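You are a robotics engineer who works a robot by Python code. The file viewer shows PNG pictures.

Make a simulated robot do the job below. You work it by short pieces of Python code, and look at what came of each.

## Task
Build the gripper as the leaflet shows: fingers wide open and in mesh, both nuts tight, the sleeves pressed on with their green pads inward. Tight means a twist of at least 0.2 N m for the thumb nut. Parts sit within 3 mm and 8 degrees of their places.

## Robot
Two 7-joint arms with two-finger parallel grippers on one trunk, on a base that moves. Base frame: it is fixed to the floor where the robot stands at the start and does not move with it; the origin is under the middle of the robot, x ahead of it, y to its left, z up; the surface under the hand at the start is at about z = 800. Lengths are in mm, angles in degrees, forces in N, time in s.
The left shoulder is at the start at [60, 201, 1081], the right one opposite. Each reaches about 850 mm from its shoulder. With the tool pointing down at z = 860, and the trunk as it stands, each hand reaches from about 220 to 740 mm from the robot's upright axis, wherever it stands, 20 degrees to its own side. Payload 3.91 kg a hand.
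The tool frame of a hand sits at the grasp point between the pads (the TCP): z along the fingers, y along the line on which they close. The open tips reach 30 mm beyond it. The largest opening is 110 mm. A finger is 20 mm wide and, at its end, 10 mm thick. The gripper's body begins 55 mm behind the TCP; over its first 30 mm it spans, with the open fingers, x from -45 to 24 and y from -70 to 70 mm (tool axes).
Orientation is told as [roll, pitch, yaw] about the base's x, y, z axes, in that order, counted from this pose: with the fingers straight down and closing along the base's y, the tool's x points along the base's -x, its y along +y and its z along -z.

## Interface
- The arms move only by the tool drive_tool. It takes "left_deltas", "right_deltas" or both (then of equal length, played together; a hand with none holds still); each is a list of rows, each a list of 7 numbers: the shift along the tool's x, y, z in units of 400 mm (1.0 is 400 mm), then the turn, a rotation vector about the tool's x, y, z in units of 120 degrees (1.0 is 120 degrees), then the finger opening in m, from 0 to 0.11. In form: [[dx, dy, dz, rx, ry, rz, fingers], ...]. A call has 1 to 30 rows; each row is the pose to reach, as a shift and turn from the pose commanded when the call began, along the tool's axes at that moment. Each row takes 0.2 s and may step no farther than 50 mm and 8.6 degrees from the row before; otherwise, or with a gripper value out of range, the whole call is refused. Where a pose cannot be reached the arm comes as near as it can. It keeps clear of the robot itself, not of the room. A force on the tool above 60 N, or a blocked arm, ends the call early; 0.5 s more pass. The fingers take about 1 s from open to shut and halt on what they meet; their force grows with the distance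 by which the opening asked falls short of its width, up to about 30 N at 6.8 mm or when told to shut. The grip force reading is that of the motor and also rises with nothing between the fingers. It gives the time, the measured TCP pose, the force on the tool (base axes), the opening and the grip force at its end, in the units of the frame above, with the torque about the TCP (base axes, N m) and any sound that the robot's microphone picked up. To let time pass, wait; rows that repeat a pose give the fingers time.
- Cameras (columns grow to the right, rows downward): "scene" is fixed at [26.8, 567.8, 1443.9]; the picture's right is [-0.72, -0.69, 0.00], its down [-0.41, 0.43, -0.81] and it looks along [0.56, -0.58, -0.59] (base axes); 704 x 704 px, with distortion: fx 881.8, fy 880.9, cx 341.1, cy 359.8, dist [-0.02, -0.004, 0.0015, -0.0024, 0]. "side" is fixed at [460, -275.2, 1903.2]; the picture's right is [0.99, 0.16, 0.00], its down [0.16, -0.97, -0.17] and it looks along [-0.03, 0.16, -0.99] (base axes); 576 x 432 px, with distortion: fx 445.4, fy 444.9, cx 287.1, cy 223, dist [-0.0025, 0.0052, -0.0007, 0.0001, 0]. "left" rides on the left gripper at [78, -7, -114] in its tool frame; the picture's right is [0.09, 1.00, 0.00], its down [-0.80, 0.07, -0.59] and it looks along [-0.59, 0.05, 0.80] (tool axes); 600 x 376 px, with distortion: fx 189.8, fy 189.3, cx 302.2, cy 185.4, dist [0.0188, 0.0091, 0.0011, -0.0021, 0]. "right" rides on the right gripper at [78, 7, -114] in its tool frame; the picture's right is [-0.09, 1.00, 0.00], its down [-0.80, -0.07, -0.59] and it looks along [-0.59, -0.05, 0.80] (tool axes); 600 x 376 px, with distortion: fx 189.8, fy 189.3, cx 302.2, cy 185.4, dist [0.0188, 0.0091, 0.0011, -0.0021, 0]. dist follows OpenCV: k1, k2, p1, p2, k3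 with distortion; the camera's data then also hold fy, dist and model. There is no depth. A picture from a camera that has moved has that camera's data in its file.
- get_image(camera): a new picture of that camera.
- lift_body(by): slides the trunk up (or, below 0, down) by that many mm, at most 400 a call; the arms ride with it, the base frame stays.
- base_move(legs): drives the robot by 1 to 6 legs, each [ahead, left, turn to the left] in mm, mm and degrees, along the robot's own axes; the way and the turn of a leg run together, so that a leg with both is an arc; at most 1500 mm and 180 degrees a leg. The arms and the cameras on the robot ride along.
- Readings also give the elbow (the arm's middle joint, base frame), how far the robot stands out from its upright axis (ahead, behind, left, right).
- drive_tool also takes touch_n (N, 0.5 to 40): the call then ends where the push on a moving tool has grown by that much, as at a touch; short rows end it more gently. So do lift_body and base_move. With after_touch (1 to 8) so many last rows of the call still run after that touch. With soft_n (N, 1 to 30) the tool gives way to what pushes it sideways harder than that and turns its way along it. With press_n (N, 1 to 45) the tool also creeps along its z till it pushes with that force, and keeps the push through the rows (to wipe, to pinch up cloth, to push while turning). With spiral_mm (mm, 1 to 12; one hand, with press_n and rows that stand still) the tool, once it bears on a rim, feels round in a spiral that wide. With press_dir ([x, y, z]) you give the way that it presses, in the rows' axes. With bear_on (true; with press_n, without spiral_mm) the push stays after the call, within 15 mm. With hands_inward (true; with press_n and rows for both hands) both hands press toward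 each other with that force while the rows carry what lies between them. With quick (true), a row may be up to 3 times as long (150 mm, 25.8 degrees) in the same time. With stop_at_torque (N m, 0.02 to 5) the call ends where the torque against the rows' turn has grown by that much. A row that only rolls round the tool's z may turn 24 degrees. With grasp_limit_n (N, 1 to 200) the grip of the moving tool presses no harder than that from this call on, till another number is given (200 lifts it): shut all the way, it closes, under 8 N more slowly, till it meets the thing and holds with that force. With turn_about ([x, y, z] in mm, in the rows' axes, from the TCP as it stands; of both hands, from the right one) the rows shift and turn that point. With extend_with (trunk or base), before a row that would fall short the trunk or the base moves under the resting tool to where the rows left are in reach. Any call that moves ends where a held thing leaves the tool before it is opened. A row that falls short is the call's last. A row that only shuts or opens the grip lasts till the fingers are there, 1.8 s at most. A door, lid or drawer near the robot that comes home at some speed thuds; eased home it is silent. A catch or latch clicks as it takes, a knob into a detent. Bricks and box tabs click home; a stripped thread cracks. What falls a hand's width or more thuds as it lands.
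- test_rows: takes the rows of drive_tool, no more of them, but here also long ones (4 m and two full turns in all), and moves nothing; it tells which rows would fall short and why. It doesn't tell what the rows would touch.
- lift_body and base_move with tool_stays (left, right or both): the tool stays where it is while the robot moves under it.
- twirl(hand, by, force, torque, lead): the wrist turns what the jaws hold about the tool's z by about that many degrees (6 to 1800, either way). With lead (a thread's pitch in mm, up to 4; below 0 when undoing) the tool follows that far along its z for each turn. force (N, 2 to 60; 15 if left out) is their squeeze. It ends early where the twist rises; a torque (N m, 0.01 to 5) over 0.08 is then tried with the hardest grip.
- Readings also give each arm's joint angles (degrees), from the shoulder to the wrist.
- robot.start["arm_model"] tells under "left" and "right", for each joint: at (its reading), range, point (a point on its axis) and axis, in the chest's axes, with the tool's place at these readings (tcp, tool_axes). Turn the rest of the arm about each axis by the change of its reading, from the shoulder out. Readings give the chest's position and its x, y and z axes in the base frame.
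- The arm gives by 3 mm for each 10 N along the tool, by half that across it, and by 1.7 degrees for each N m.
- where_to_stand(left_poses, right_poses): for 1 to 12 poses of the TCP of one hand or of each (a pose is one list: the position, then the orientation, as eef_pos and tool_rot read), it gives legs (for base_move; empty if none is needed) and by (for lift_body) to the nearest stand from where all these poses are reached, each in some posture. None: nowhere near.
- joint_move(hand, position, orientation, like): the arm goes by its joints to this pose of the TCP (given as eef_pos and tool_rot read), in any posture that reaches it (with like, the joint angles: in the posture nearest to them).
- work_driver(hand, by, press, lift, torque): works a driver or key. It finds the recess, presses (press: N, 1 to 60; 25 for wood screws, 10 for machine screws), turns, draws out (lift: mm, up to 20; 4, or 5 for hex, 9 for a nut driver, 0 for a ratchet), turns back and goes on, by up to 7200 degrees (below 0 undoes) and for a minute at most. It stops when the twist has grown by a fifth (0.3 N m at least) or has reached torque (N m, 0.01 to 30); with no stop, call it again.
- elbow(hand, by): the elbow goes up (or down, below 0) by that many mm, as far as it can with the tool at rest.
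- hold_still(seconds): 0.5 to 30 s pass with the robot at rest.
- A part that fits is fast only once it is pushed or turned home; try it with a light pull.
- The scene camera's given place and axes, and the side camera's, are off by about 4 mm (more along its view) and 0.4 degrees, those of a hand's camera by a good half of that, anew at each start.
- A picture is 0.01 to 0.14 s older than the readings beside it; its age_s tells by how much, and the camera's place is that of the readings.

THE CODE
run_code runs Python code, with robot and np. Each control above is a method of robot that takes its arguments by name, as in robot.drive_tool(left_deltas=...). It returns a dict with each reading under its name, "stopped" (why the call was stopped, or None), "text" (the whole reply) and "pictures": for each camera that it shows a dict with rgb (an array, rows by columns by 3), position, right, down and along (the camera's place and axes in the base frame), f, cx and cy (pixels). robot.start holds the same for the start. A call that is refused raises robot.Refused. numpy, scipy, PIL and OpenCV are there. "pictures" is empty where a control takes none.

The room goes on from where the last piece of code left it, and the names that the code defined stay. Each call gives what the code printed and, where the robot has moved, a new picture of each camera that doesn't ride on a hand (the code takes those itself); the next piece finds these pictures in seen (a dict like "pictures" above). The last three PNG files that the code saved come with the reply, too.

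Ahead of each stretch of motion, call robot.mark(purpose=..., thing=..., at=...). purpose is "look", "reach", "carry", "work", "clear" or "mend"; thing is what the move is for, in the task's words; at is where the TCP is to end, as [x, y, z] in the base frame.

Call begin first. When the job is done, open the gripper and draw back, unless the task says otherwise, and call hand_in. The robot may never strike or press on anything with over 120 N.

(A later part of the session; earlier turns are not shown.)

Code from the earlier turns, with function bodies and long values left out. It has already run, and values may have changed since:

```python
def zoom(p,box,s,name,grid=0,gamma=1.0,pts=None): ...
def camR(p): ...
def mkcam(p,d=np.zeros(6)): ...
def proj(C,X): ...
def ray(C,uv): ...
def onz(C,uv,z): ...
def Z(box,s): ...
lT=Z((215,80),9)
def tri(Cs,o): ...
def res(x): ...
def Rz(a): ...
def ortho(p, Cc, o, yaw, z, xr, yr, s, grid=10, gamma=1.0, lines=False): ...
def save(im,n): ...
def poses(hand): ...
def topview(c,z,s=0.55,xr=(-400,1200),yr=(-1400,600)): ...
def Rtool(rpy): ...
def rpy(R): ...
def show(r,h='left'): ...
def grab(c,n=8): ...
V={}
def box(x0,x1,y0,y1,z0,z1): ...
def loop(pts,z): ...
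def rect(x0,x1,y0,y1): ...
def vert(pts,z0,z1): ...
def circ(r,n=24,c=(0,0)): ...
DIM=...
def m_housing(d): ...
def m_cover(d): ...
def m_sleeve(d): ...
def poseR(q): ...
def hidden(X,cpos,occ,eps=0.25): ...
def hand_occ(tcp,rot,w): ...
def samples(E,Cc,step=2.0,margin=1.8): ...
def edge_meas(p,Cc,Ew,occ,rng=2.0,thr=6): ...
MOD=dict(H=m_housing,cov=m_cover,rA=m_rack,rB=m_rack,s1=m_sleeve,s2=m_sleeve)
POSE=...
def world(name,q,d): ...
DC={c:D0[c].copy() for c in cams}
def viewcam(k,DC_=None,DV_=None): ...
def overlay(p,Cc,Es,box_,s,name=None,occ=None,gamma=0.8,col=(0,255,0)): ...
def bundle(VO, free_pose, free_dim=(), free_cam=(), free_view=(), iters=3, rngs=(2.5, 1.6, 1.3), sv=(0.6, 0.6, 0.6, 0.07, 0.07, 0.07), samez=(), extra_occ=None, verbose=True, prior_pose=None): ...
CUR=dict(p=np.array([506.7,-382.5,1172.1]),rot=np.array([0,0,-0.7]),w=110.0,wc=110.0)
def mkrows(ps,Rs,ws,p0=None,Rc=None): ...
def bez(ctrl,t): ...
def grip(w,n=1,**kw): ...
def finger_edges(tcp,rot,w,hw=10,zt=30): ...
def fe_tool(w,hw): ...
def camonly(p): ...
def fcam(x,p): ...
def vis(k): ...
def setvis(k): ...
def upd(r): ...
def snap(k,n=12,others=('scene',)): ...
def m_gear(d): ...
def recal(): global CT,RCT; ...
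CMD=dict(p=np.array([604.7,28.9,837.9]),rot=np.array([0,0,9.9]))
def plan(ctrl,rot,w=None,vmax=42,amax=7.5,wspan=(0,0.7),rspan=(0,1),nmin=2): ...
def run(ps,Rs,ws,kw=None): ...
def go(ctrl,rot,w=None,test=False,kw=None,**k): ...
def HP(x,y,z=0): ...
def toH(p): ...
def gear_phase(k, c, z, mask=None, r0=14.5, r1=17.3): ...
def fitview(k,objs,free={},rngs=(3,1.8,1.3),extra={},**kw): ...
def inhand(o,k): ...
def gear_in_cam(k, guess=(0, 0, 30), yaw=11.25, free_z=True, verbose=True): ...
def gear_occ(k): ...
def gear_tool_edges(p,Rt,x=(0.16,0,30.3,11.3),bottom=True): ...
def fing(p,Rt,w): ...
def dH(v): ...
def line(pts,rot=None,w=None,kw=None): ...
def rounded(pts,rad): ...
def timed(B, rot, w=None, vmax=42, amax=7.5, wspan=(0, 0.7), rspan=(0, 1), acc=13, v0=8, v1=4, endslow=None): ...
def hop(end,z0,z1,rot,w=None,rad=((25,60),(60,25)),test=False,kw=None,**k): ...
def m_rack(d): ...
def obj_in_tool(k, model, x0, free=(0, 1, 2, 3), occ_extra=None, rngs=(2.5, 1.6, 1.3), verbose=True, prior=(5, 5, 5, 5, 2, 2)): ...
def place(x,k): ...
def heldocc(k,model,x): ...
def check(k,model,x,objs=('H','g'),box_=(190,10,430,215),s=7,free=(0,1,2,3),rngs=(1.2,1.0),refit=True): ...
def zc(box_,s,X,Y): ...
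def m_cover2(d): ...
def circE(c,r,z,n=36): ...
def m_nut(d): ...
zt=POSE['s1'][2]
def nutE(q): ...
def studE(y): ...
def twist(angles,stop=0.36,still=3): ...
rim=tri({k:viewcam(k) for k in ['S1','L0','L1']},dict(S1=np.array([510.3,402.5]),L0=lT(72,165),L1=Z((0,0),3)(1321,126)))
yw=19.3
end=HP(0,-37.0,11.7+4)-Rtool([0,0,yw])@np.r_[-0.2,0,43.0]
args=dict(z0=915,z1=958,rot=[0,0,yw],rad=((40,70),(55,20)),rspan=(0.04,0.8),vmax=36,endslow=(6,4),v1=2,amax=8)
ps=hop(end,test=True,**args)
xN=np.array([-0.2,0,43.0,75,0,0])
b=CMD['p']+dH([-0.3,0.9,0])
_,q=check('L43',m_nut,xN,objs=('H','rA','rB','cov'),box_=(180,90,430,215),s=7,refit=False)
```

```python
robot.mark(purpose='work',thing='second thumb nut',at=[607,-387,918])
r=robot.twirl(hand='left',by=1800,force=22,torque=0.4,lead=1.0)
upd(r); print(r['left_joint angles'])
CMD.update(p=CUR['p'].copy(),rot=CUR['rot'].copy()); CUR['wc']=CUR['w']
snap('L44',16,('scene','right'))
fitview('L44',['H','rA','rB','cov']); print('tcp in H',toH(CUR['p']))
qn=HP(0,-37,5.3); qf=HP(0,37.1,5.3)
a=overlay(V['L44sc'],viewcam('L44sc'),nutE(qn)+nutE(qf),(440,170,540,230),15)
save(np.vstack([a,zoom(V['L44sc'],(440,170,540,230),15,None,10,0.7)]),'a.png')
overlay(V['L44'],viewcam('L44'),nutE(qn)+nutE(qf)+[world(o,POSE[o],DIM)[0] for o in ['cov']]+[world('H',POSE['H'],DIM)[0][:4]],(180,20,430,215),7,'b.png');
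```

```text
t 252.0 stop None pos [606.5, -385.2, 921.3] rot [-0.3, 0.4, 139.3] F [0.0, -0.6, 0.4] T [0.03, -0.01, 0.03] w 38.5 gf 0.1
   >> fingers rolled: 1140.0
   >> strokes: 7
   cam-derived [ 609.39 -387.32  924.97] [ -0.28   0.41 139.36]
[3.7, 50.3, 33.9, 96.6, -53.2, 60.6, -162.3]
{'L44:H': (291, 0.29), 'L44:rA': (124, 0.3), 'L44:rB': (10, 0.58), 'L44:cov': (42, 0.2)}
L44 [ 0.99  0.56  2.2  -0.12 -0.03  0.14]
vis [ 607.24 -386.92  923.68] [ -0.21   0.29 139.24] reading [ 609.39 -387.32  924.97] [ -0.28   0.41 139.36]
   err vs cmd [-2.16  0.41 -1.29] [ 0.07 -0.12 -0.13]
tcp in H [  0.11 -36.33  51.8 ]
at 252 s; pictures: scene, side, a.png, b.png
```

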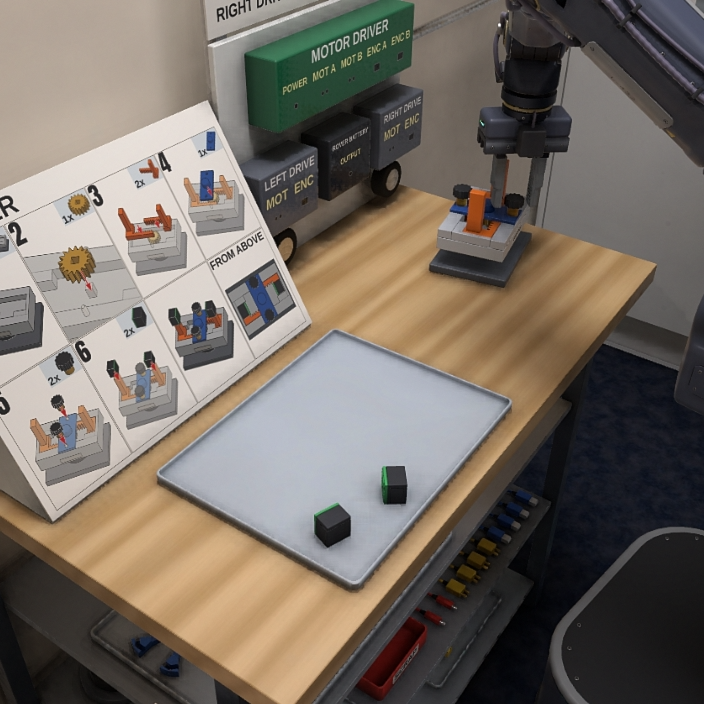

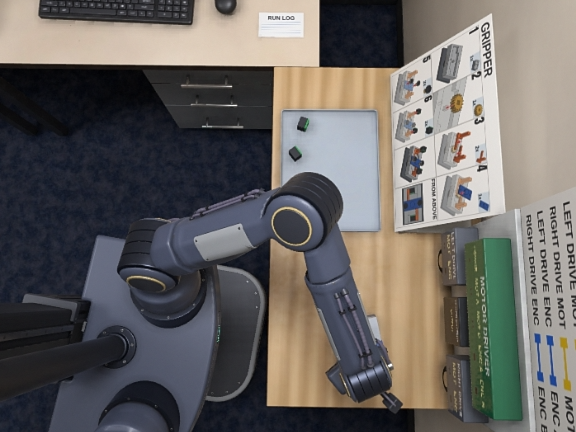

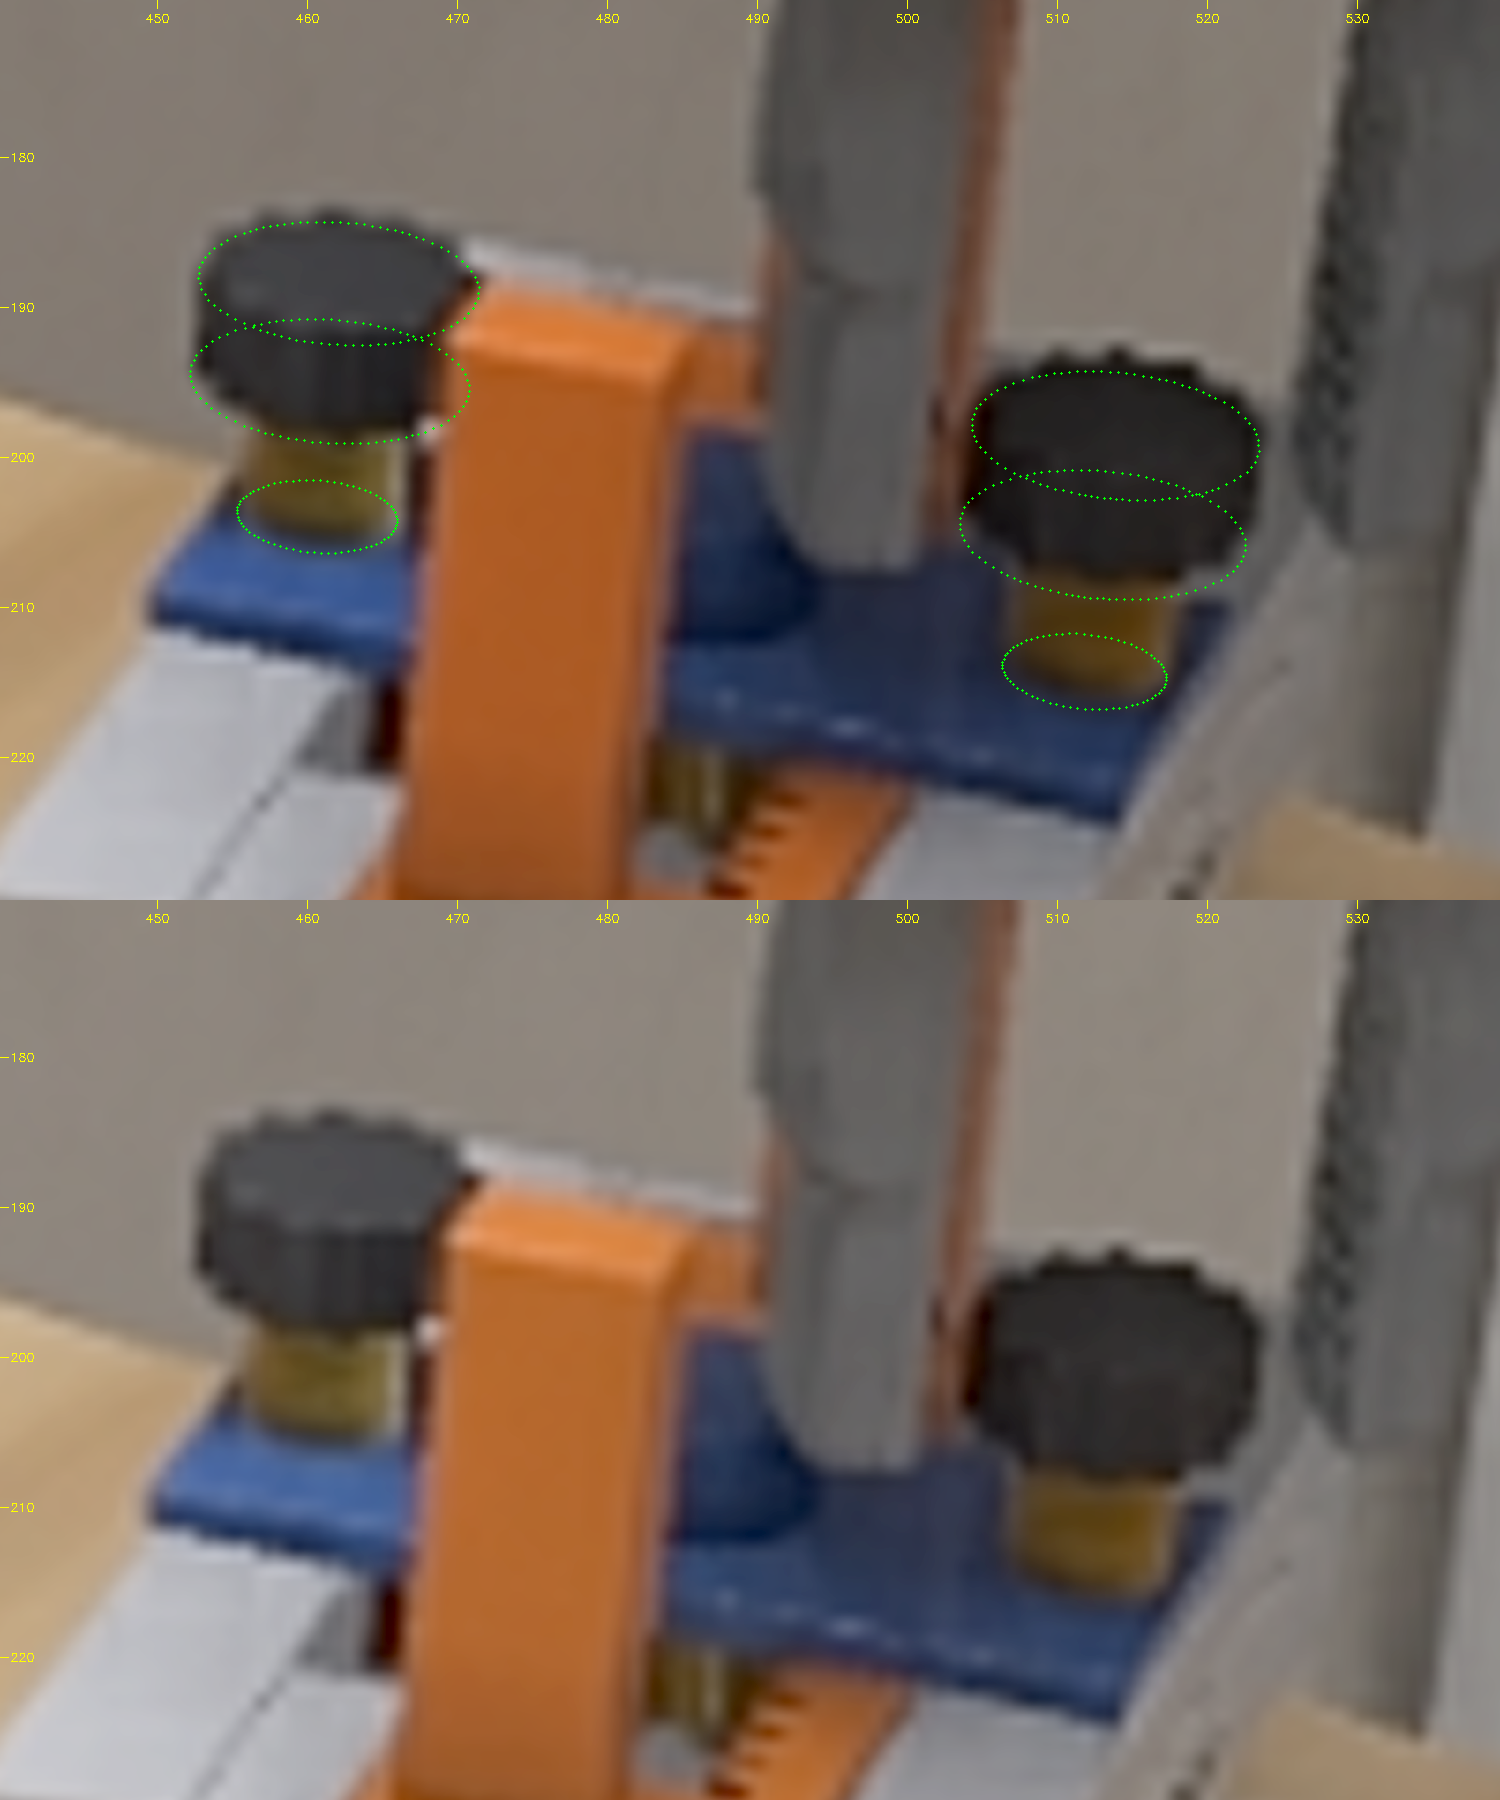

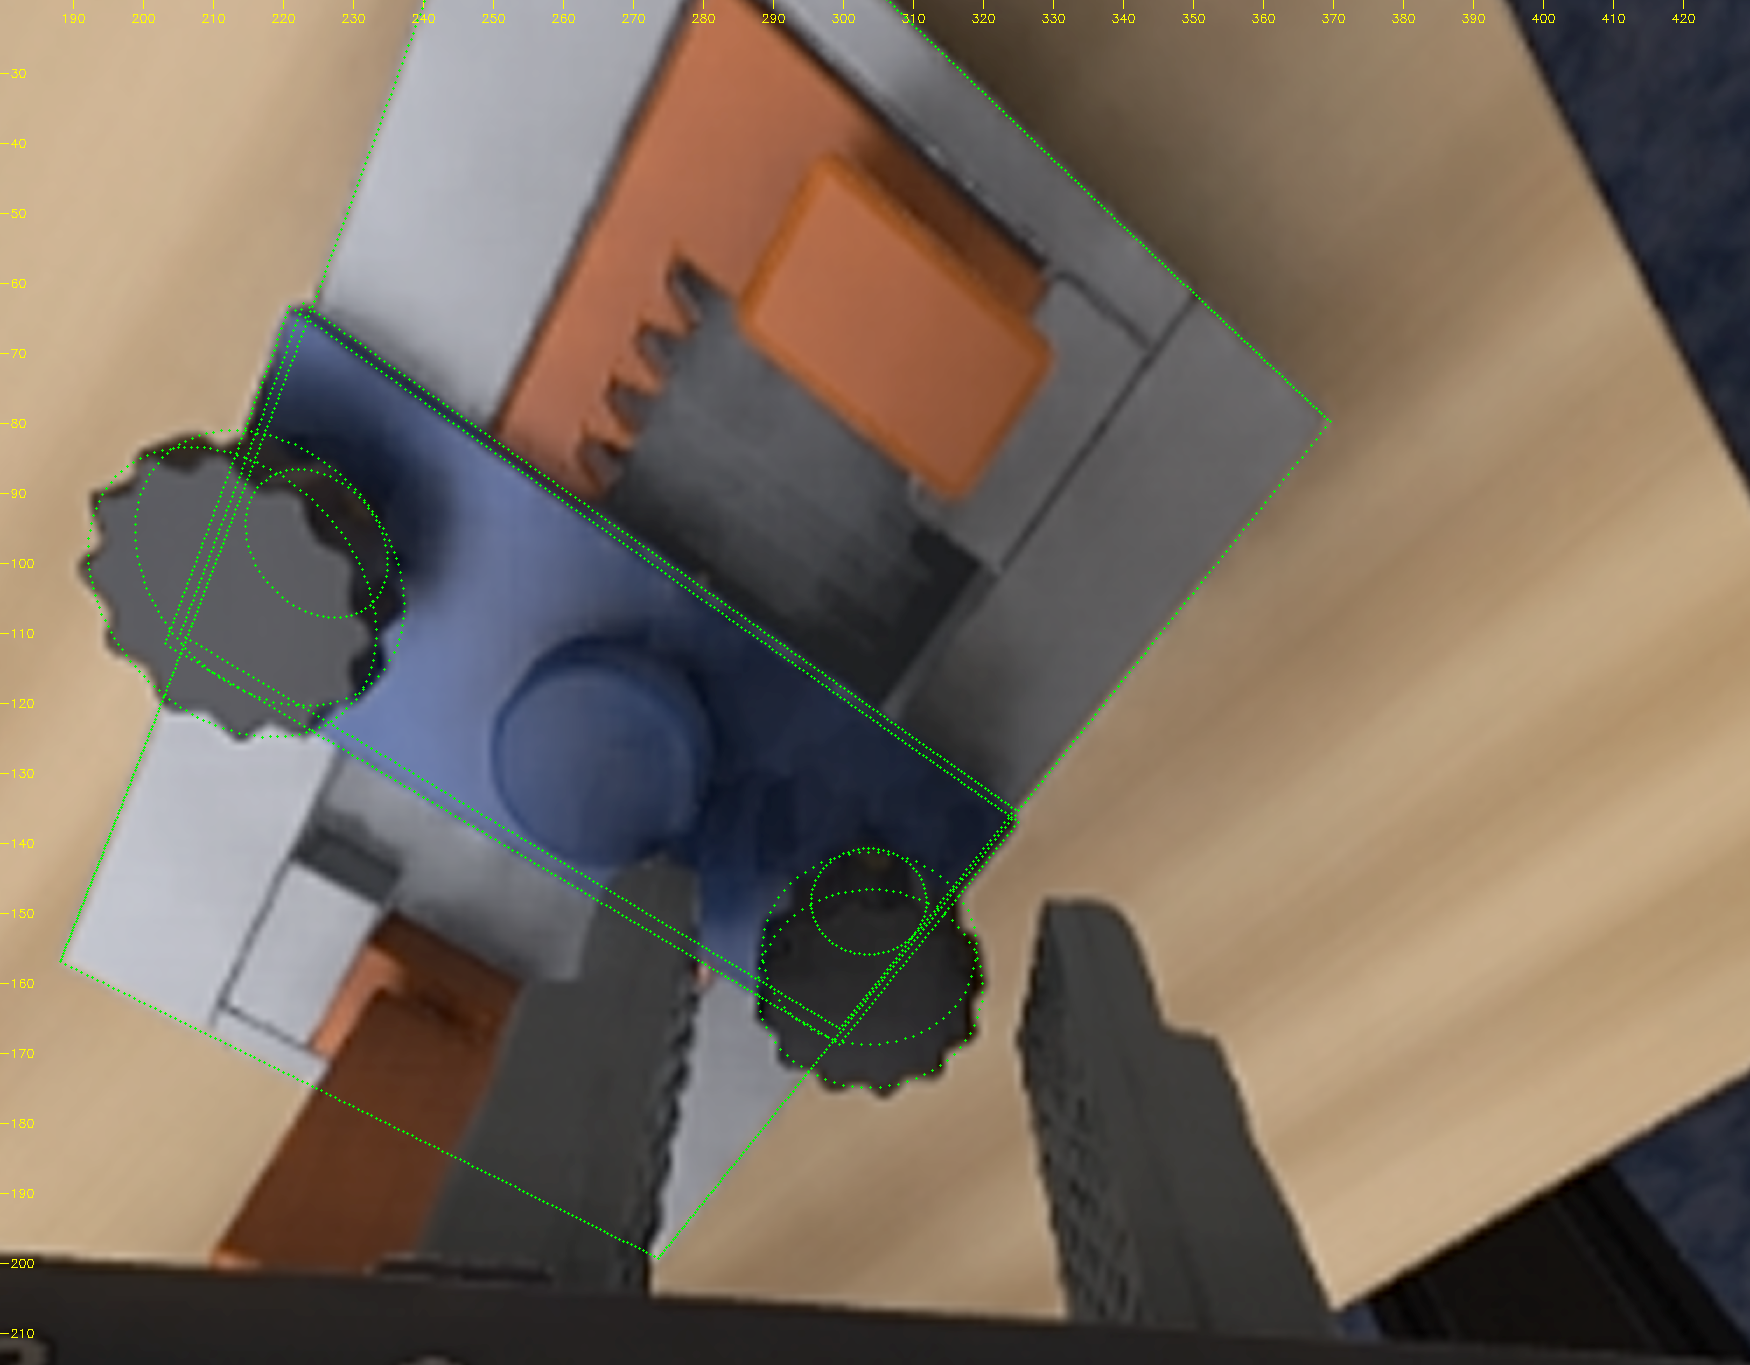

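```python
r=robot.twirl(hand='left',by=720,force=22,torque=0.4,lead=1.0)
upd(r); print(r['left_joint angles'])
CMD.update(p=CUR['p'].copy(),rot=CUR['rot'].copy()); CUR['wc']=CUR['w']
snap('L45',16,('scene','right'))
fitview('L45',['H','rA','rB','cov']); print('tcp in H',toH(CUR['p']))
a=overlay(V['L45sc'],viewcam('L45sc'),nutE(qn)+nutE(qf),(440,170,540,230),15)
save(np.vstack([a,zoom(V['L45sc'],(440,170,540,230),15,None,10,0.7)]),'a.png')
overlay(V['L45'],viewcam('L45'),nutE(qn)+nutE(qf)+[world(o,POSE[o],DIM)[0] for o in ['cov']]+[world('H',POSE['H'],DIM)[0][:4]],(180,20,430,215),7,'b.png');
```

```text
t 285.1 stop it turns too hard, or the strokes slip, at about 0.29 N m pos [606.9, -386.8, 920.1] rot [0.4, 0.0, 178.7] F [0.6, 1.2, -0.1] T [-0.01, 0.01, -0.02] w 38.9 gf 0.0
   >> fingers rolled: 310.0
   >> strokes: 4
   >> stopped: it turns too hard, or the strokes slip, at about 0.29 N m
   cam-derived [ 608.13 -387.11  921.6 ] [  0.39  -0.   178.64]
[-1.2, 48.3, 26.2, 96.5, -46.9, 56.8, -127.0]
{'L45:H': (305, 0.23), 'L45:rA': (165, 0.28), 'L45:rB': (174, 0.22), 'L45:cov': (76, 0.14)}
L45 [-0.1   1.35  1.41 -0.03 -0.    0.04]
vis [ 606.15 -387.14  921.3 ] [  0.41  -0.03 178.61] reading [ 608.13 -387.11  921.6 ] [  0.39  -0.   178.64]
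   err vs cmd [-1.98 -0.03 -0.3 ] [ 0.02 -0.03 -0.03]
tcp in H [ -0.04 -37.43  49.43]
at 285 s; pictures: scene, side, a.png, b.png
```

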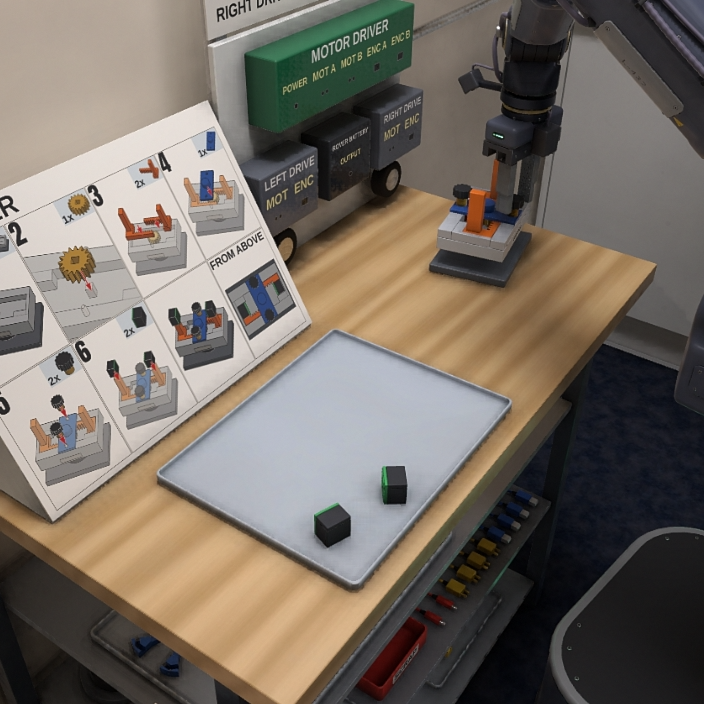

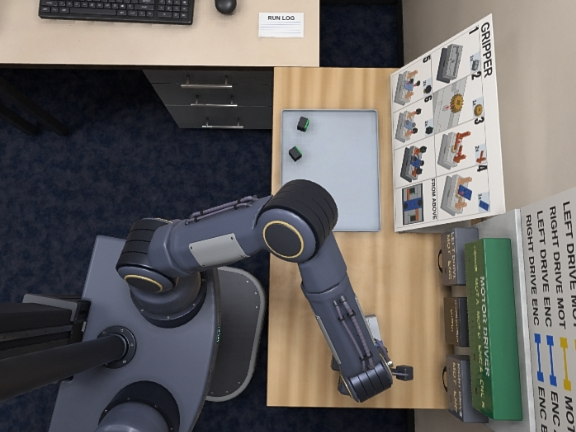

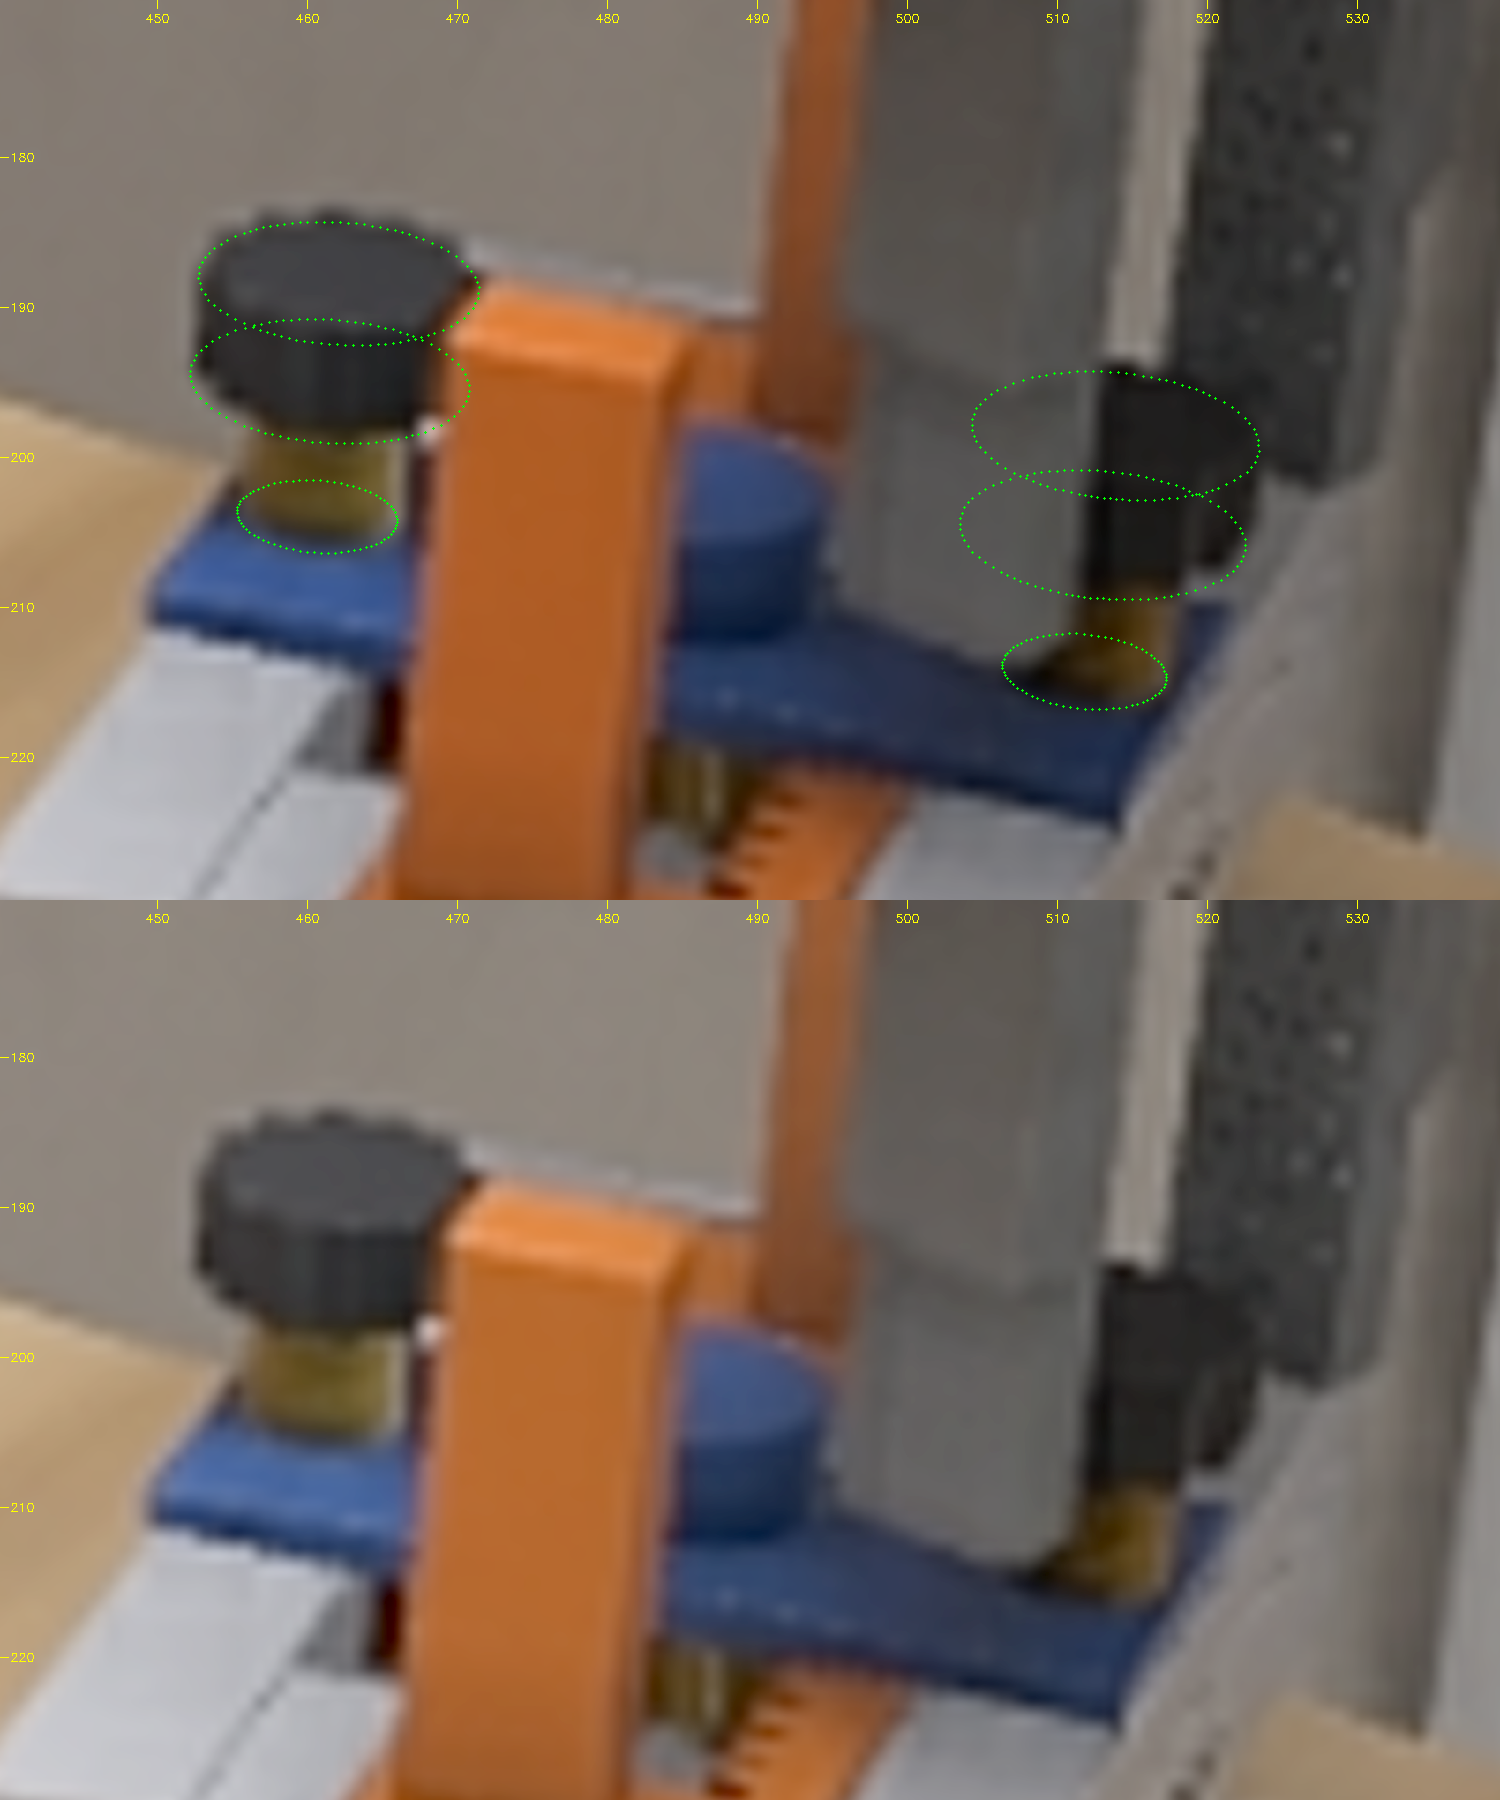

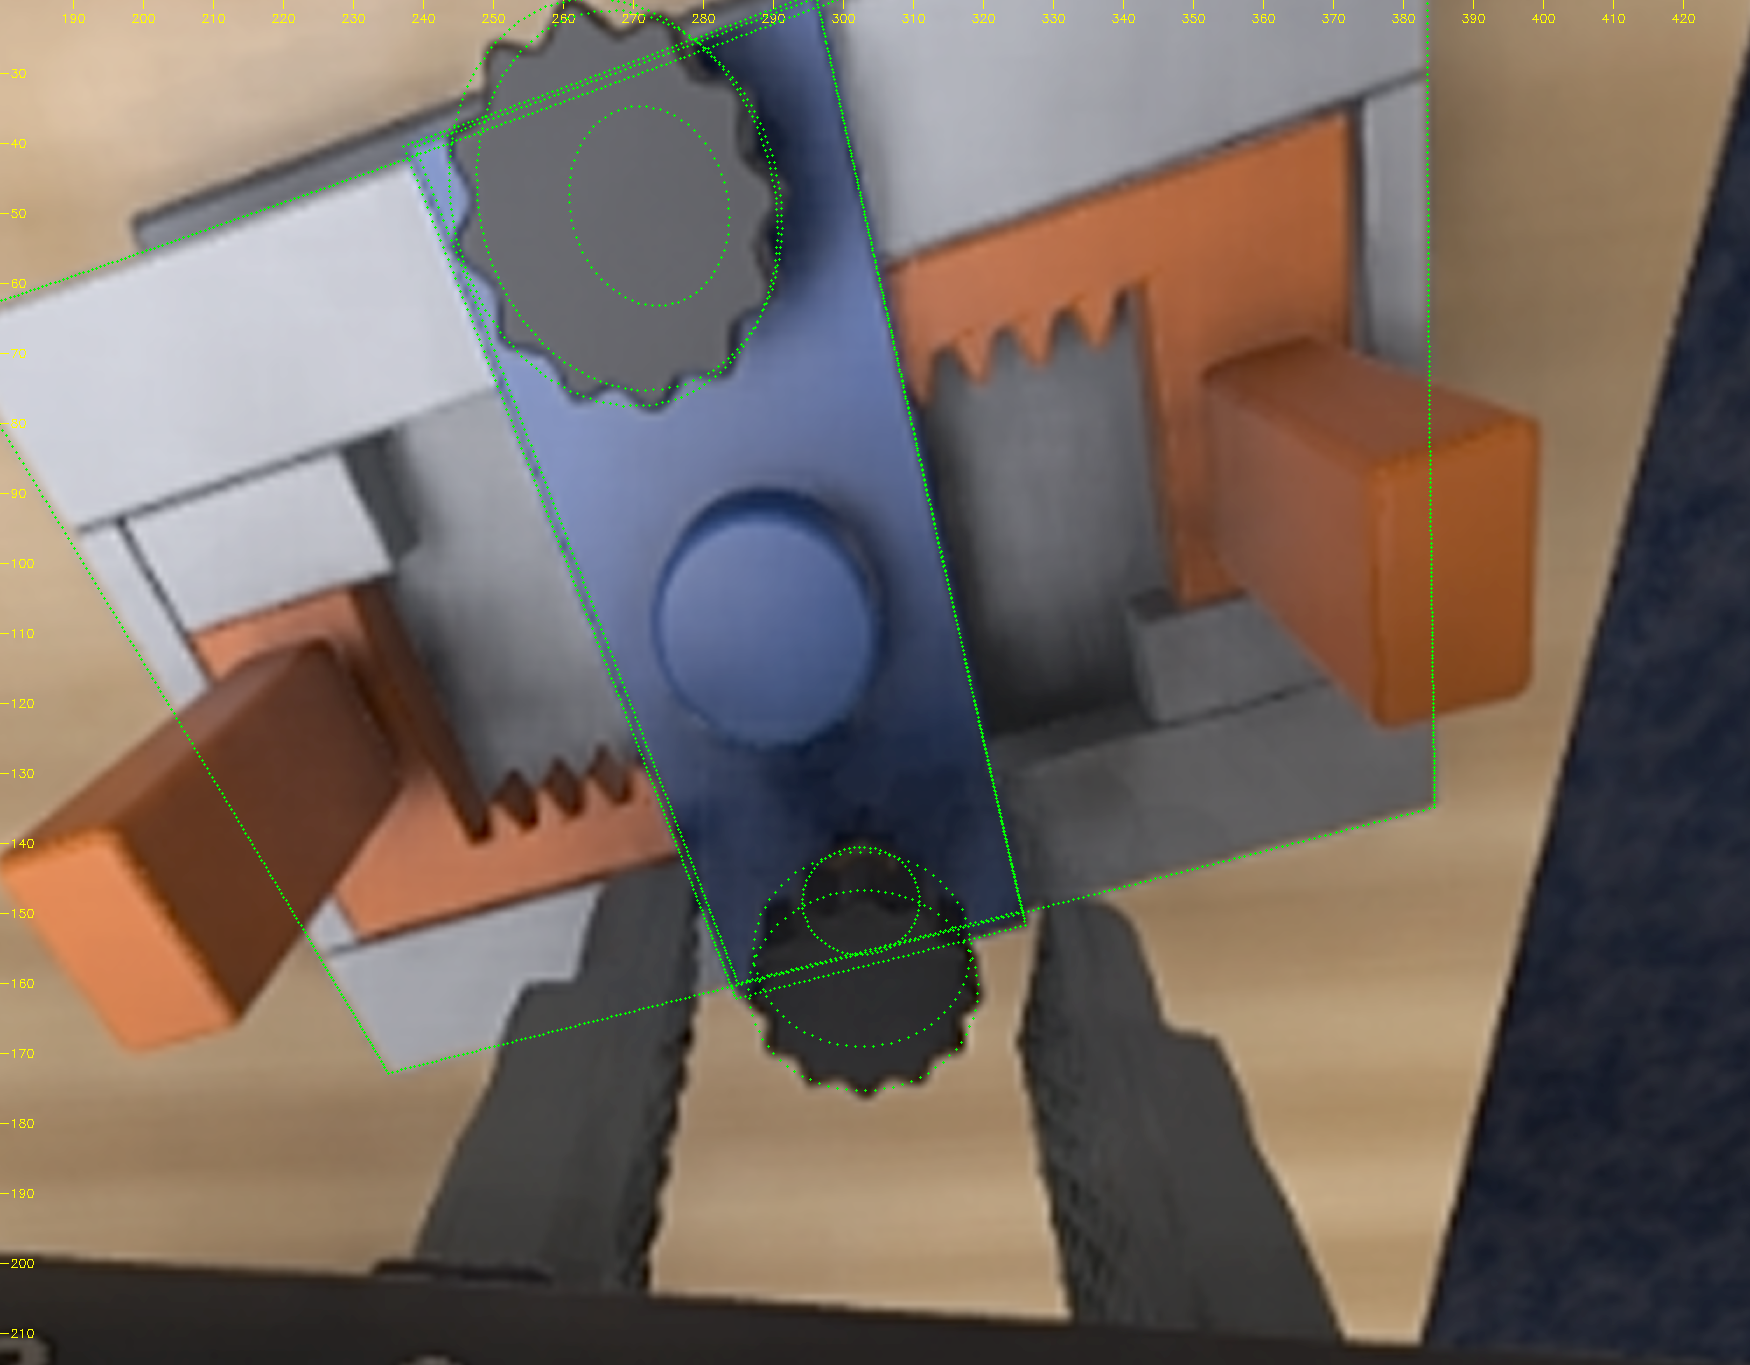

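```python
CMD['p']=CUR['p'].copy()
grip(0)
snap('L46',8,())
r=robot.drive_tool(left_deltas=[[0,0,0,0,0,a/120,0.0] for a in (3,6,9,12,15)]); upd(r); CMD.update(rot=CUR['rot'].copy())
snap('L47',8,())
save(np.hstack([zoom(V[k],(275,130,335,190),14,None,10,0.45) for k in ['L46','L47']]),'a.png')
```

```text
t 285.9 stop None pos [607.2, -386.7, 920.5] rot [0.4, 0.0, 178.7] F [-0.2, -0.3, 0.8] T [-0.06, 0.0, -0.02] w 24.6 gf 30.1
   >> left joints allow a turn about the tool's z of: [50.0, -360.0]
   cam-derived [ 608.43 -387.02  921.97] [  0.39  -0.05 178.65]
t 287.2 stop None pos [607.1, -386.6, 920.4] rot [0.2, 0.4, 164.4] F [0.8, -1.7, -1.0] T [0.03, 0.03, 0.28] w 24.6 gf 29.8
   >> left joints allow a turn about the tool's z of: [40.0, -360.0]
   cam-derived [ 609.1  -386.97  921.76] [  0.28   0.32 164.47]
at 287 s; pictures: scene, side, a.png
```

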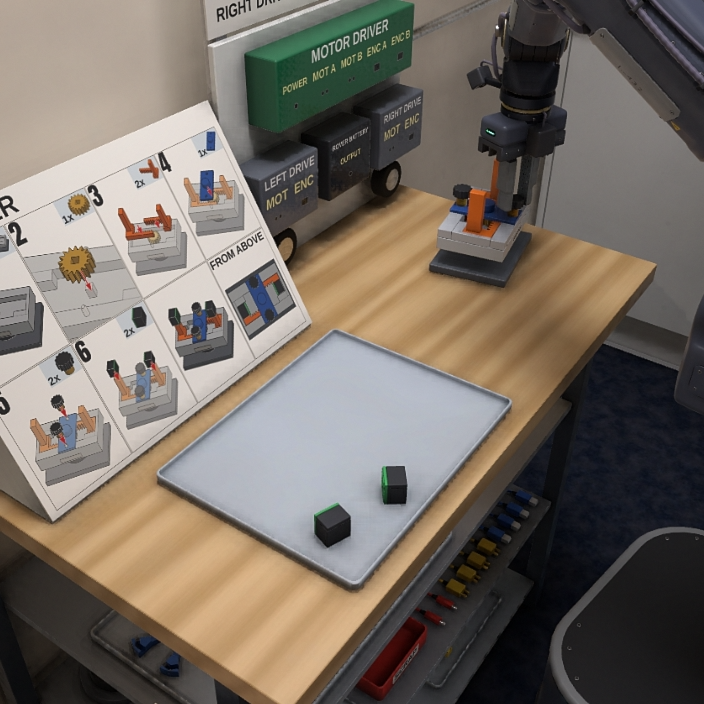

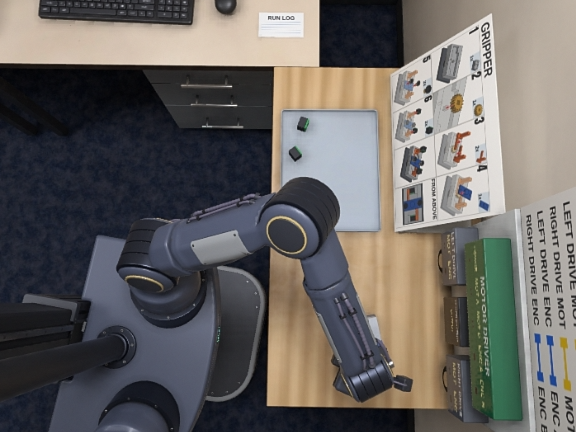

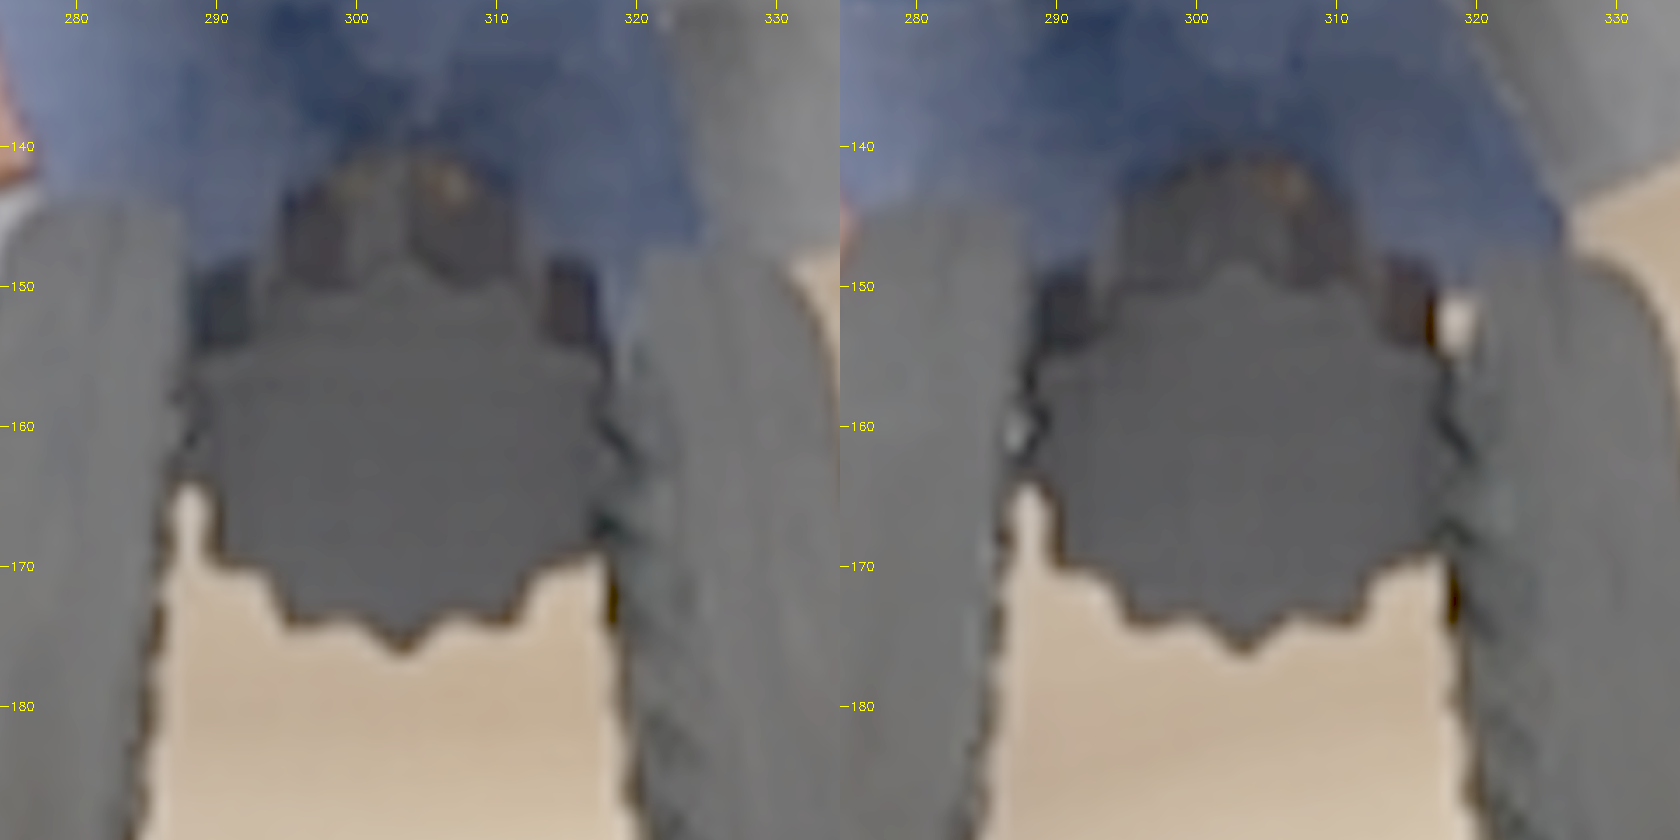

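```python
snap('L48',8,others=('scene',))
robot.mark(purpose='work',thing='thumb nut',at=[607,-387,920])
r=robot.drive_tool(left_deltas=[[0,0,0,0,0,a/120,0.0] for a in (3,6,9,12,12,12)])
upd(r); CMD.update(rot=CUR['rot'].copy()); print(r['text'])
snap('L49',8,others=('scene','right'))
from PIL import Image
def rgb(k):
    v=V[k]; 
    return v['rgb'] if 'rgb' in v else v['img']
print(V['L49'].keys())
a=np.clip(rgb('L48'),0,255).astype('uint8'); b=np.clip(rgb('L49'),0,255).astype('uint8')
im=np.vstack([a[20:240,150:450],b[20:240,150:450]])
Image.fromarray(im).resize((900,1320),Image.LANCZOS).save('a.png')
```

```text
t 288.4 stop None pos [607.1, -386.6, 920.4] rot [0.1, 0.3, 152.4] F [2.0, -2.4, 0.1] T [0.04, -0.05, 0.26] w 24.1 gf 30.3
   >> left joints allow a turn about the tool's z of: [30.0, -360.0]
   cam-derived [ 608.48 -387.05  922.64] [  0.15   0.25 152.43]
t: 288.4
left_eef_pos: [607.1, -386.6, 920.4]
left_tool_rot: [0.1, 0.3, 152.4]
left_wrist_force: [2.0, -2.4, 0.1]
left_mean force: [2.37, -1.26, -0.23]
left_torque: [0.04, -0.05, 0.26]
left_gripper_width: 24.1
left_finger_force: 30.3
left_joint angles: [2.0, 49.5, 31.0, 96.7, -50.8, 59.0, -150.8]
left_elbow: [458.2, -158.9, 1285.5]
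right_eef_pos: [529.7, -754.5, 1102.2]
right_tool_rot: [0.1, 0.1, -0.8]
right_wrist_force: [0.2, 0.5, 0.1]
right_mean force: [0.34, -0.2, -0.09]
right_torque: [0.01, 0.04, 0.01]
right_gripper_width: 110.0
right_finger_force: 0.0
right_joint angles: [-10.6, 6.5, -15.9, 99.8, -19.0, 73.0, 0.3]
right_elbow: [230.6, -750.9, 1396.0]
left joints allow a turn about the tool's z of: [30.0, -360.0]
trunk travel left (down, up): [-525.0, 65.0]
robot x, y, heading: [135.6, -442.5, -0.7]
stands out: [568.0, 287.0, 358.0, 379.0]
chest position: [138.3, -441.6, 1081.6]
chest axes: [[0.9999, -0.0139, -0.0022], [0.0139, 0.9999, 0.0006], [0.0022, -0.0006, 1.0]]
dict_keys(['position', 'right', 'down', 'along', 'f', 'cx', 'cy', 'fy', 'dist', 'model', 'age_s', 'rgb', 'fl', 'cam', 'tcp', 'rot', 'w'])
at 288 s; pictures: scene, side, a.png
```

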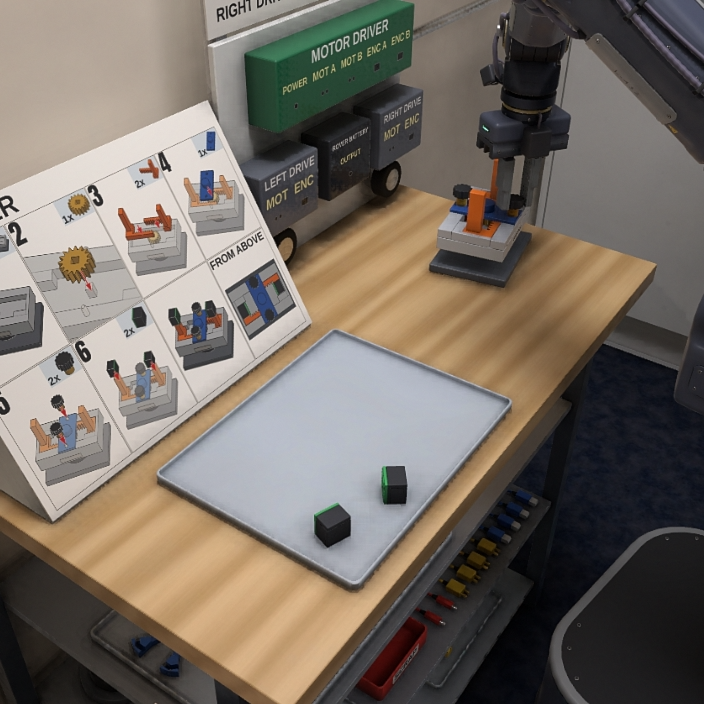

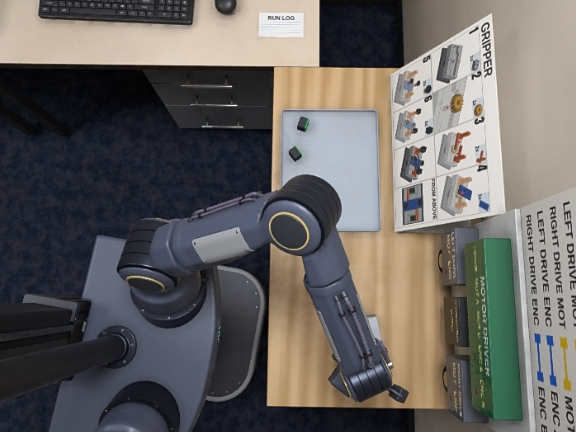

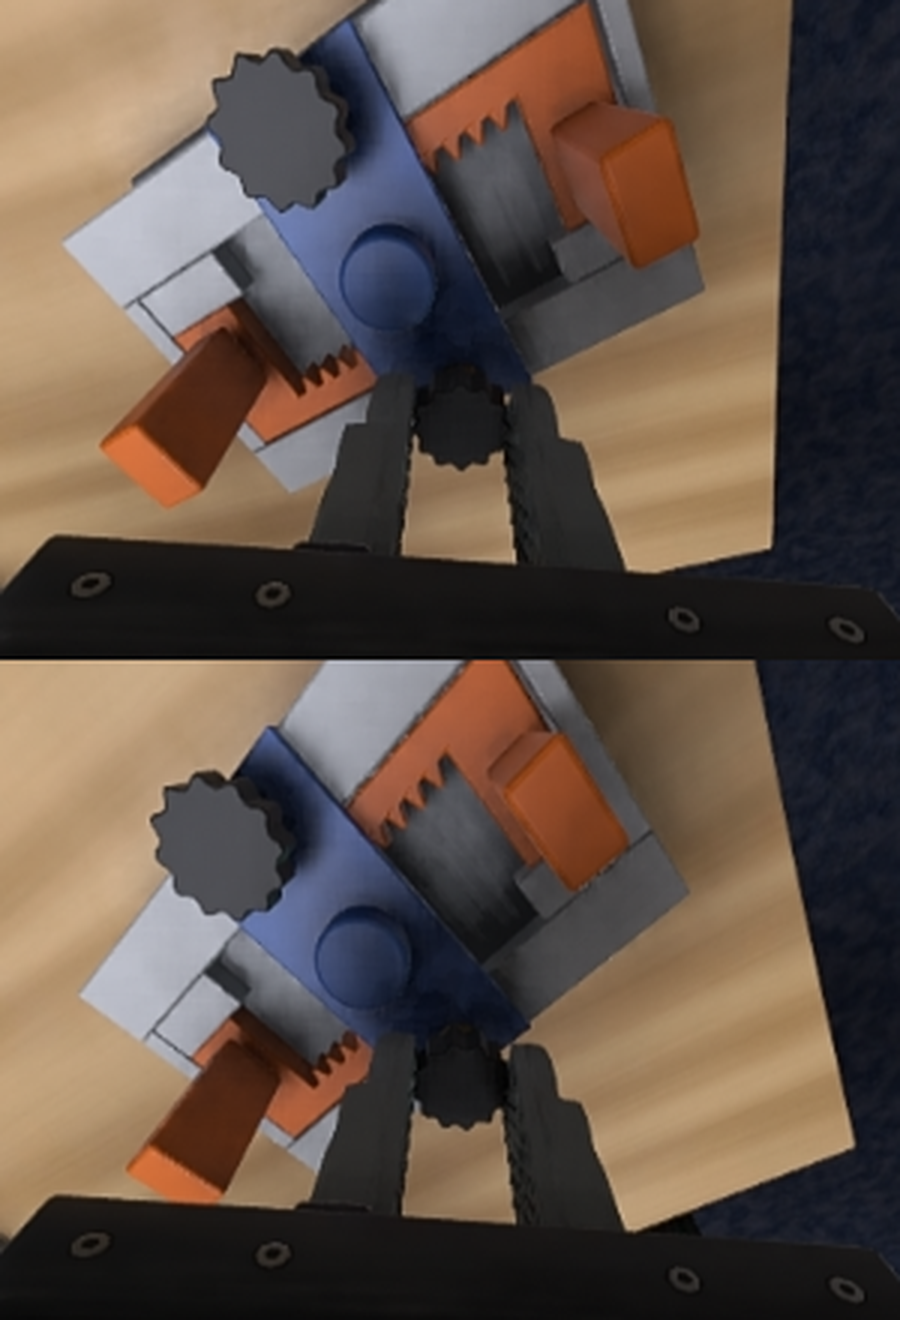

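```python
for k in ('L48','L49'):
    fitview(k,['H','cov'])
    print(k,vis(k)[0],rpy(vis(k)[1]),toH(vis(k)[0]))
```

```text
{'L48:H': (148, 0.34), 'L48:cov': (47, 0.35)}
L48 [-0.48  1.86  0.18 -0.06 -0.01 -0.06]
vis [ 607.5  -386.14  922.79] [  0.24   0.26 164.51] reading [ 609.1  -386.97  921.76] [  0.28   0.32 164.47]
   err vs cmd [1.35 1.   1.49] [ 0.09  0.01 12.08]
L48 [ 607.5  -386.14  922.79] [  0.24   0.26 164.51] [ -0.53 -35.83  50.92]
{'L49:H': (297, 0.21), 'L49:cov': (44, 0.42)}
L49 [ 0.44  0.98  1.23 -0.08 -0.05  0.14]
vis [ 606.8  -386.71  922.32] [  0.2    0.17 152.29] reading [ 608.48 -387.05  922.64] [  0.15   0.25 152.43]
   err vs cmd [0.66 0.43 1.03] [ 0.05 -0.07 -0.14]
L49 [ 606.8  -386.71  922.32] [  0.2    0.17 152.29] [ -0.22 -36.67  50.45]
at 288 s; pictures: none, as the robot has not moved
```

```python
print(MOD.keys())
ims=[]
for k in ('L48','L49'):
    row=[]
    for sy in (37,-37):
        c=HP(0,sy,0)
        row.append(ortho(V[k],viewcam(k),c,POSE['H'][3],POSE['H'][2]+29.5,(-20,20),(-20,20),12,grid=10,gamma=0.55))
    ims.append(np.hstack(row))
save(np.vstack(ims),'a.png')
zoom(V['L49sc'],(430,150,550,270),8,'b.png',10,0.7)
p=V['L49ri']; uv=proj(mkcam(p,DC['right']) if 'right' in DC else mkcam(p),HP(0,0,20)); print(uv)
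u,v=int(uv[0]),int(uv[1]); zoom(p,(max(0,u-45),max(0,v-40),u+45,v+40),10,'c.png',10,0.7)
```

```text
dict_keys(['H', 'cov', 'rA', 'rB', 's1', 's2', 'g', 'g0', 'g1', 'rA0', 'rB0', 'cov0', 'cov2', 'n1', 'n2'])
[518.66 147.31]
at 288 s; pictures: a.png, b.png, c.png
```

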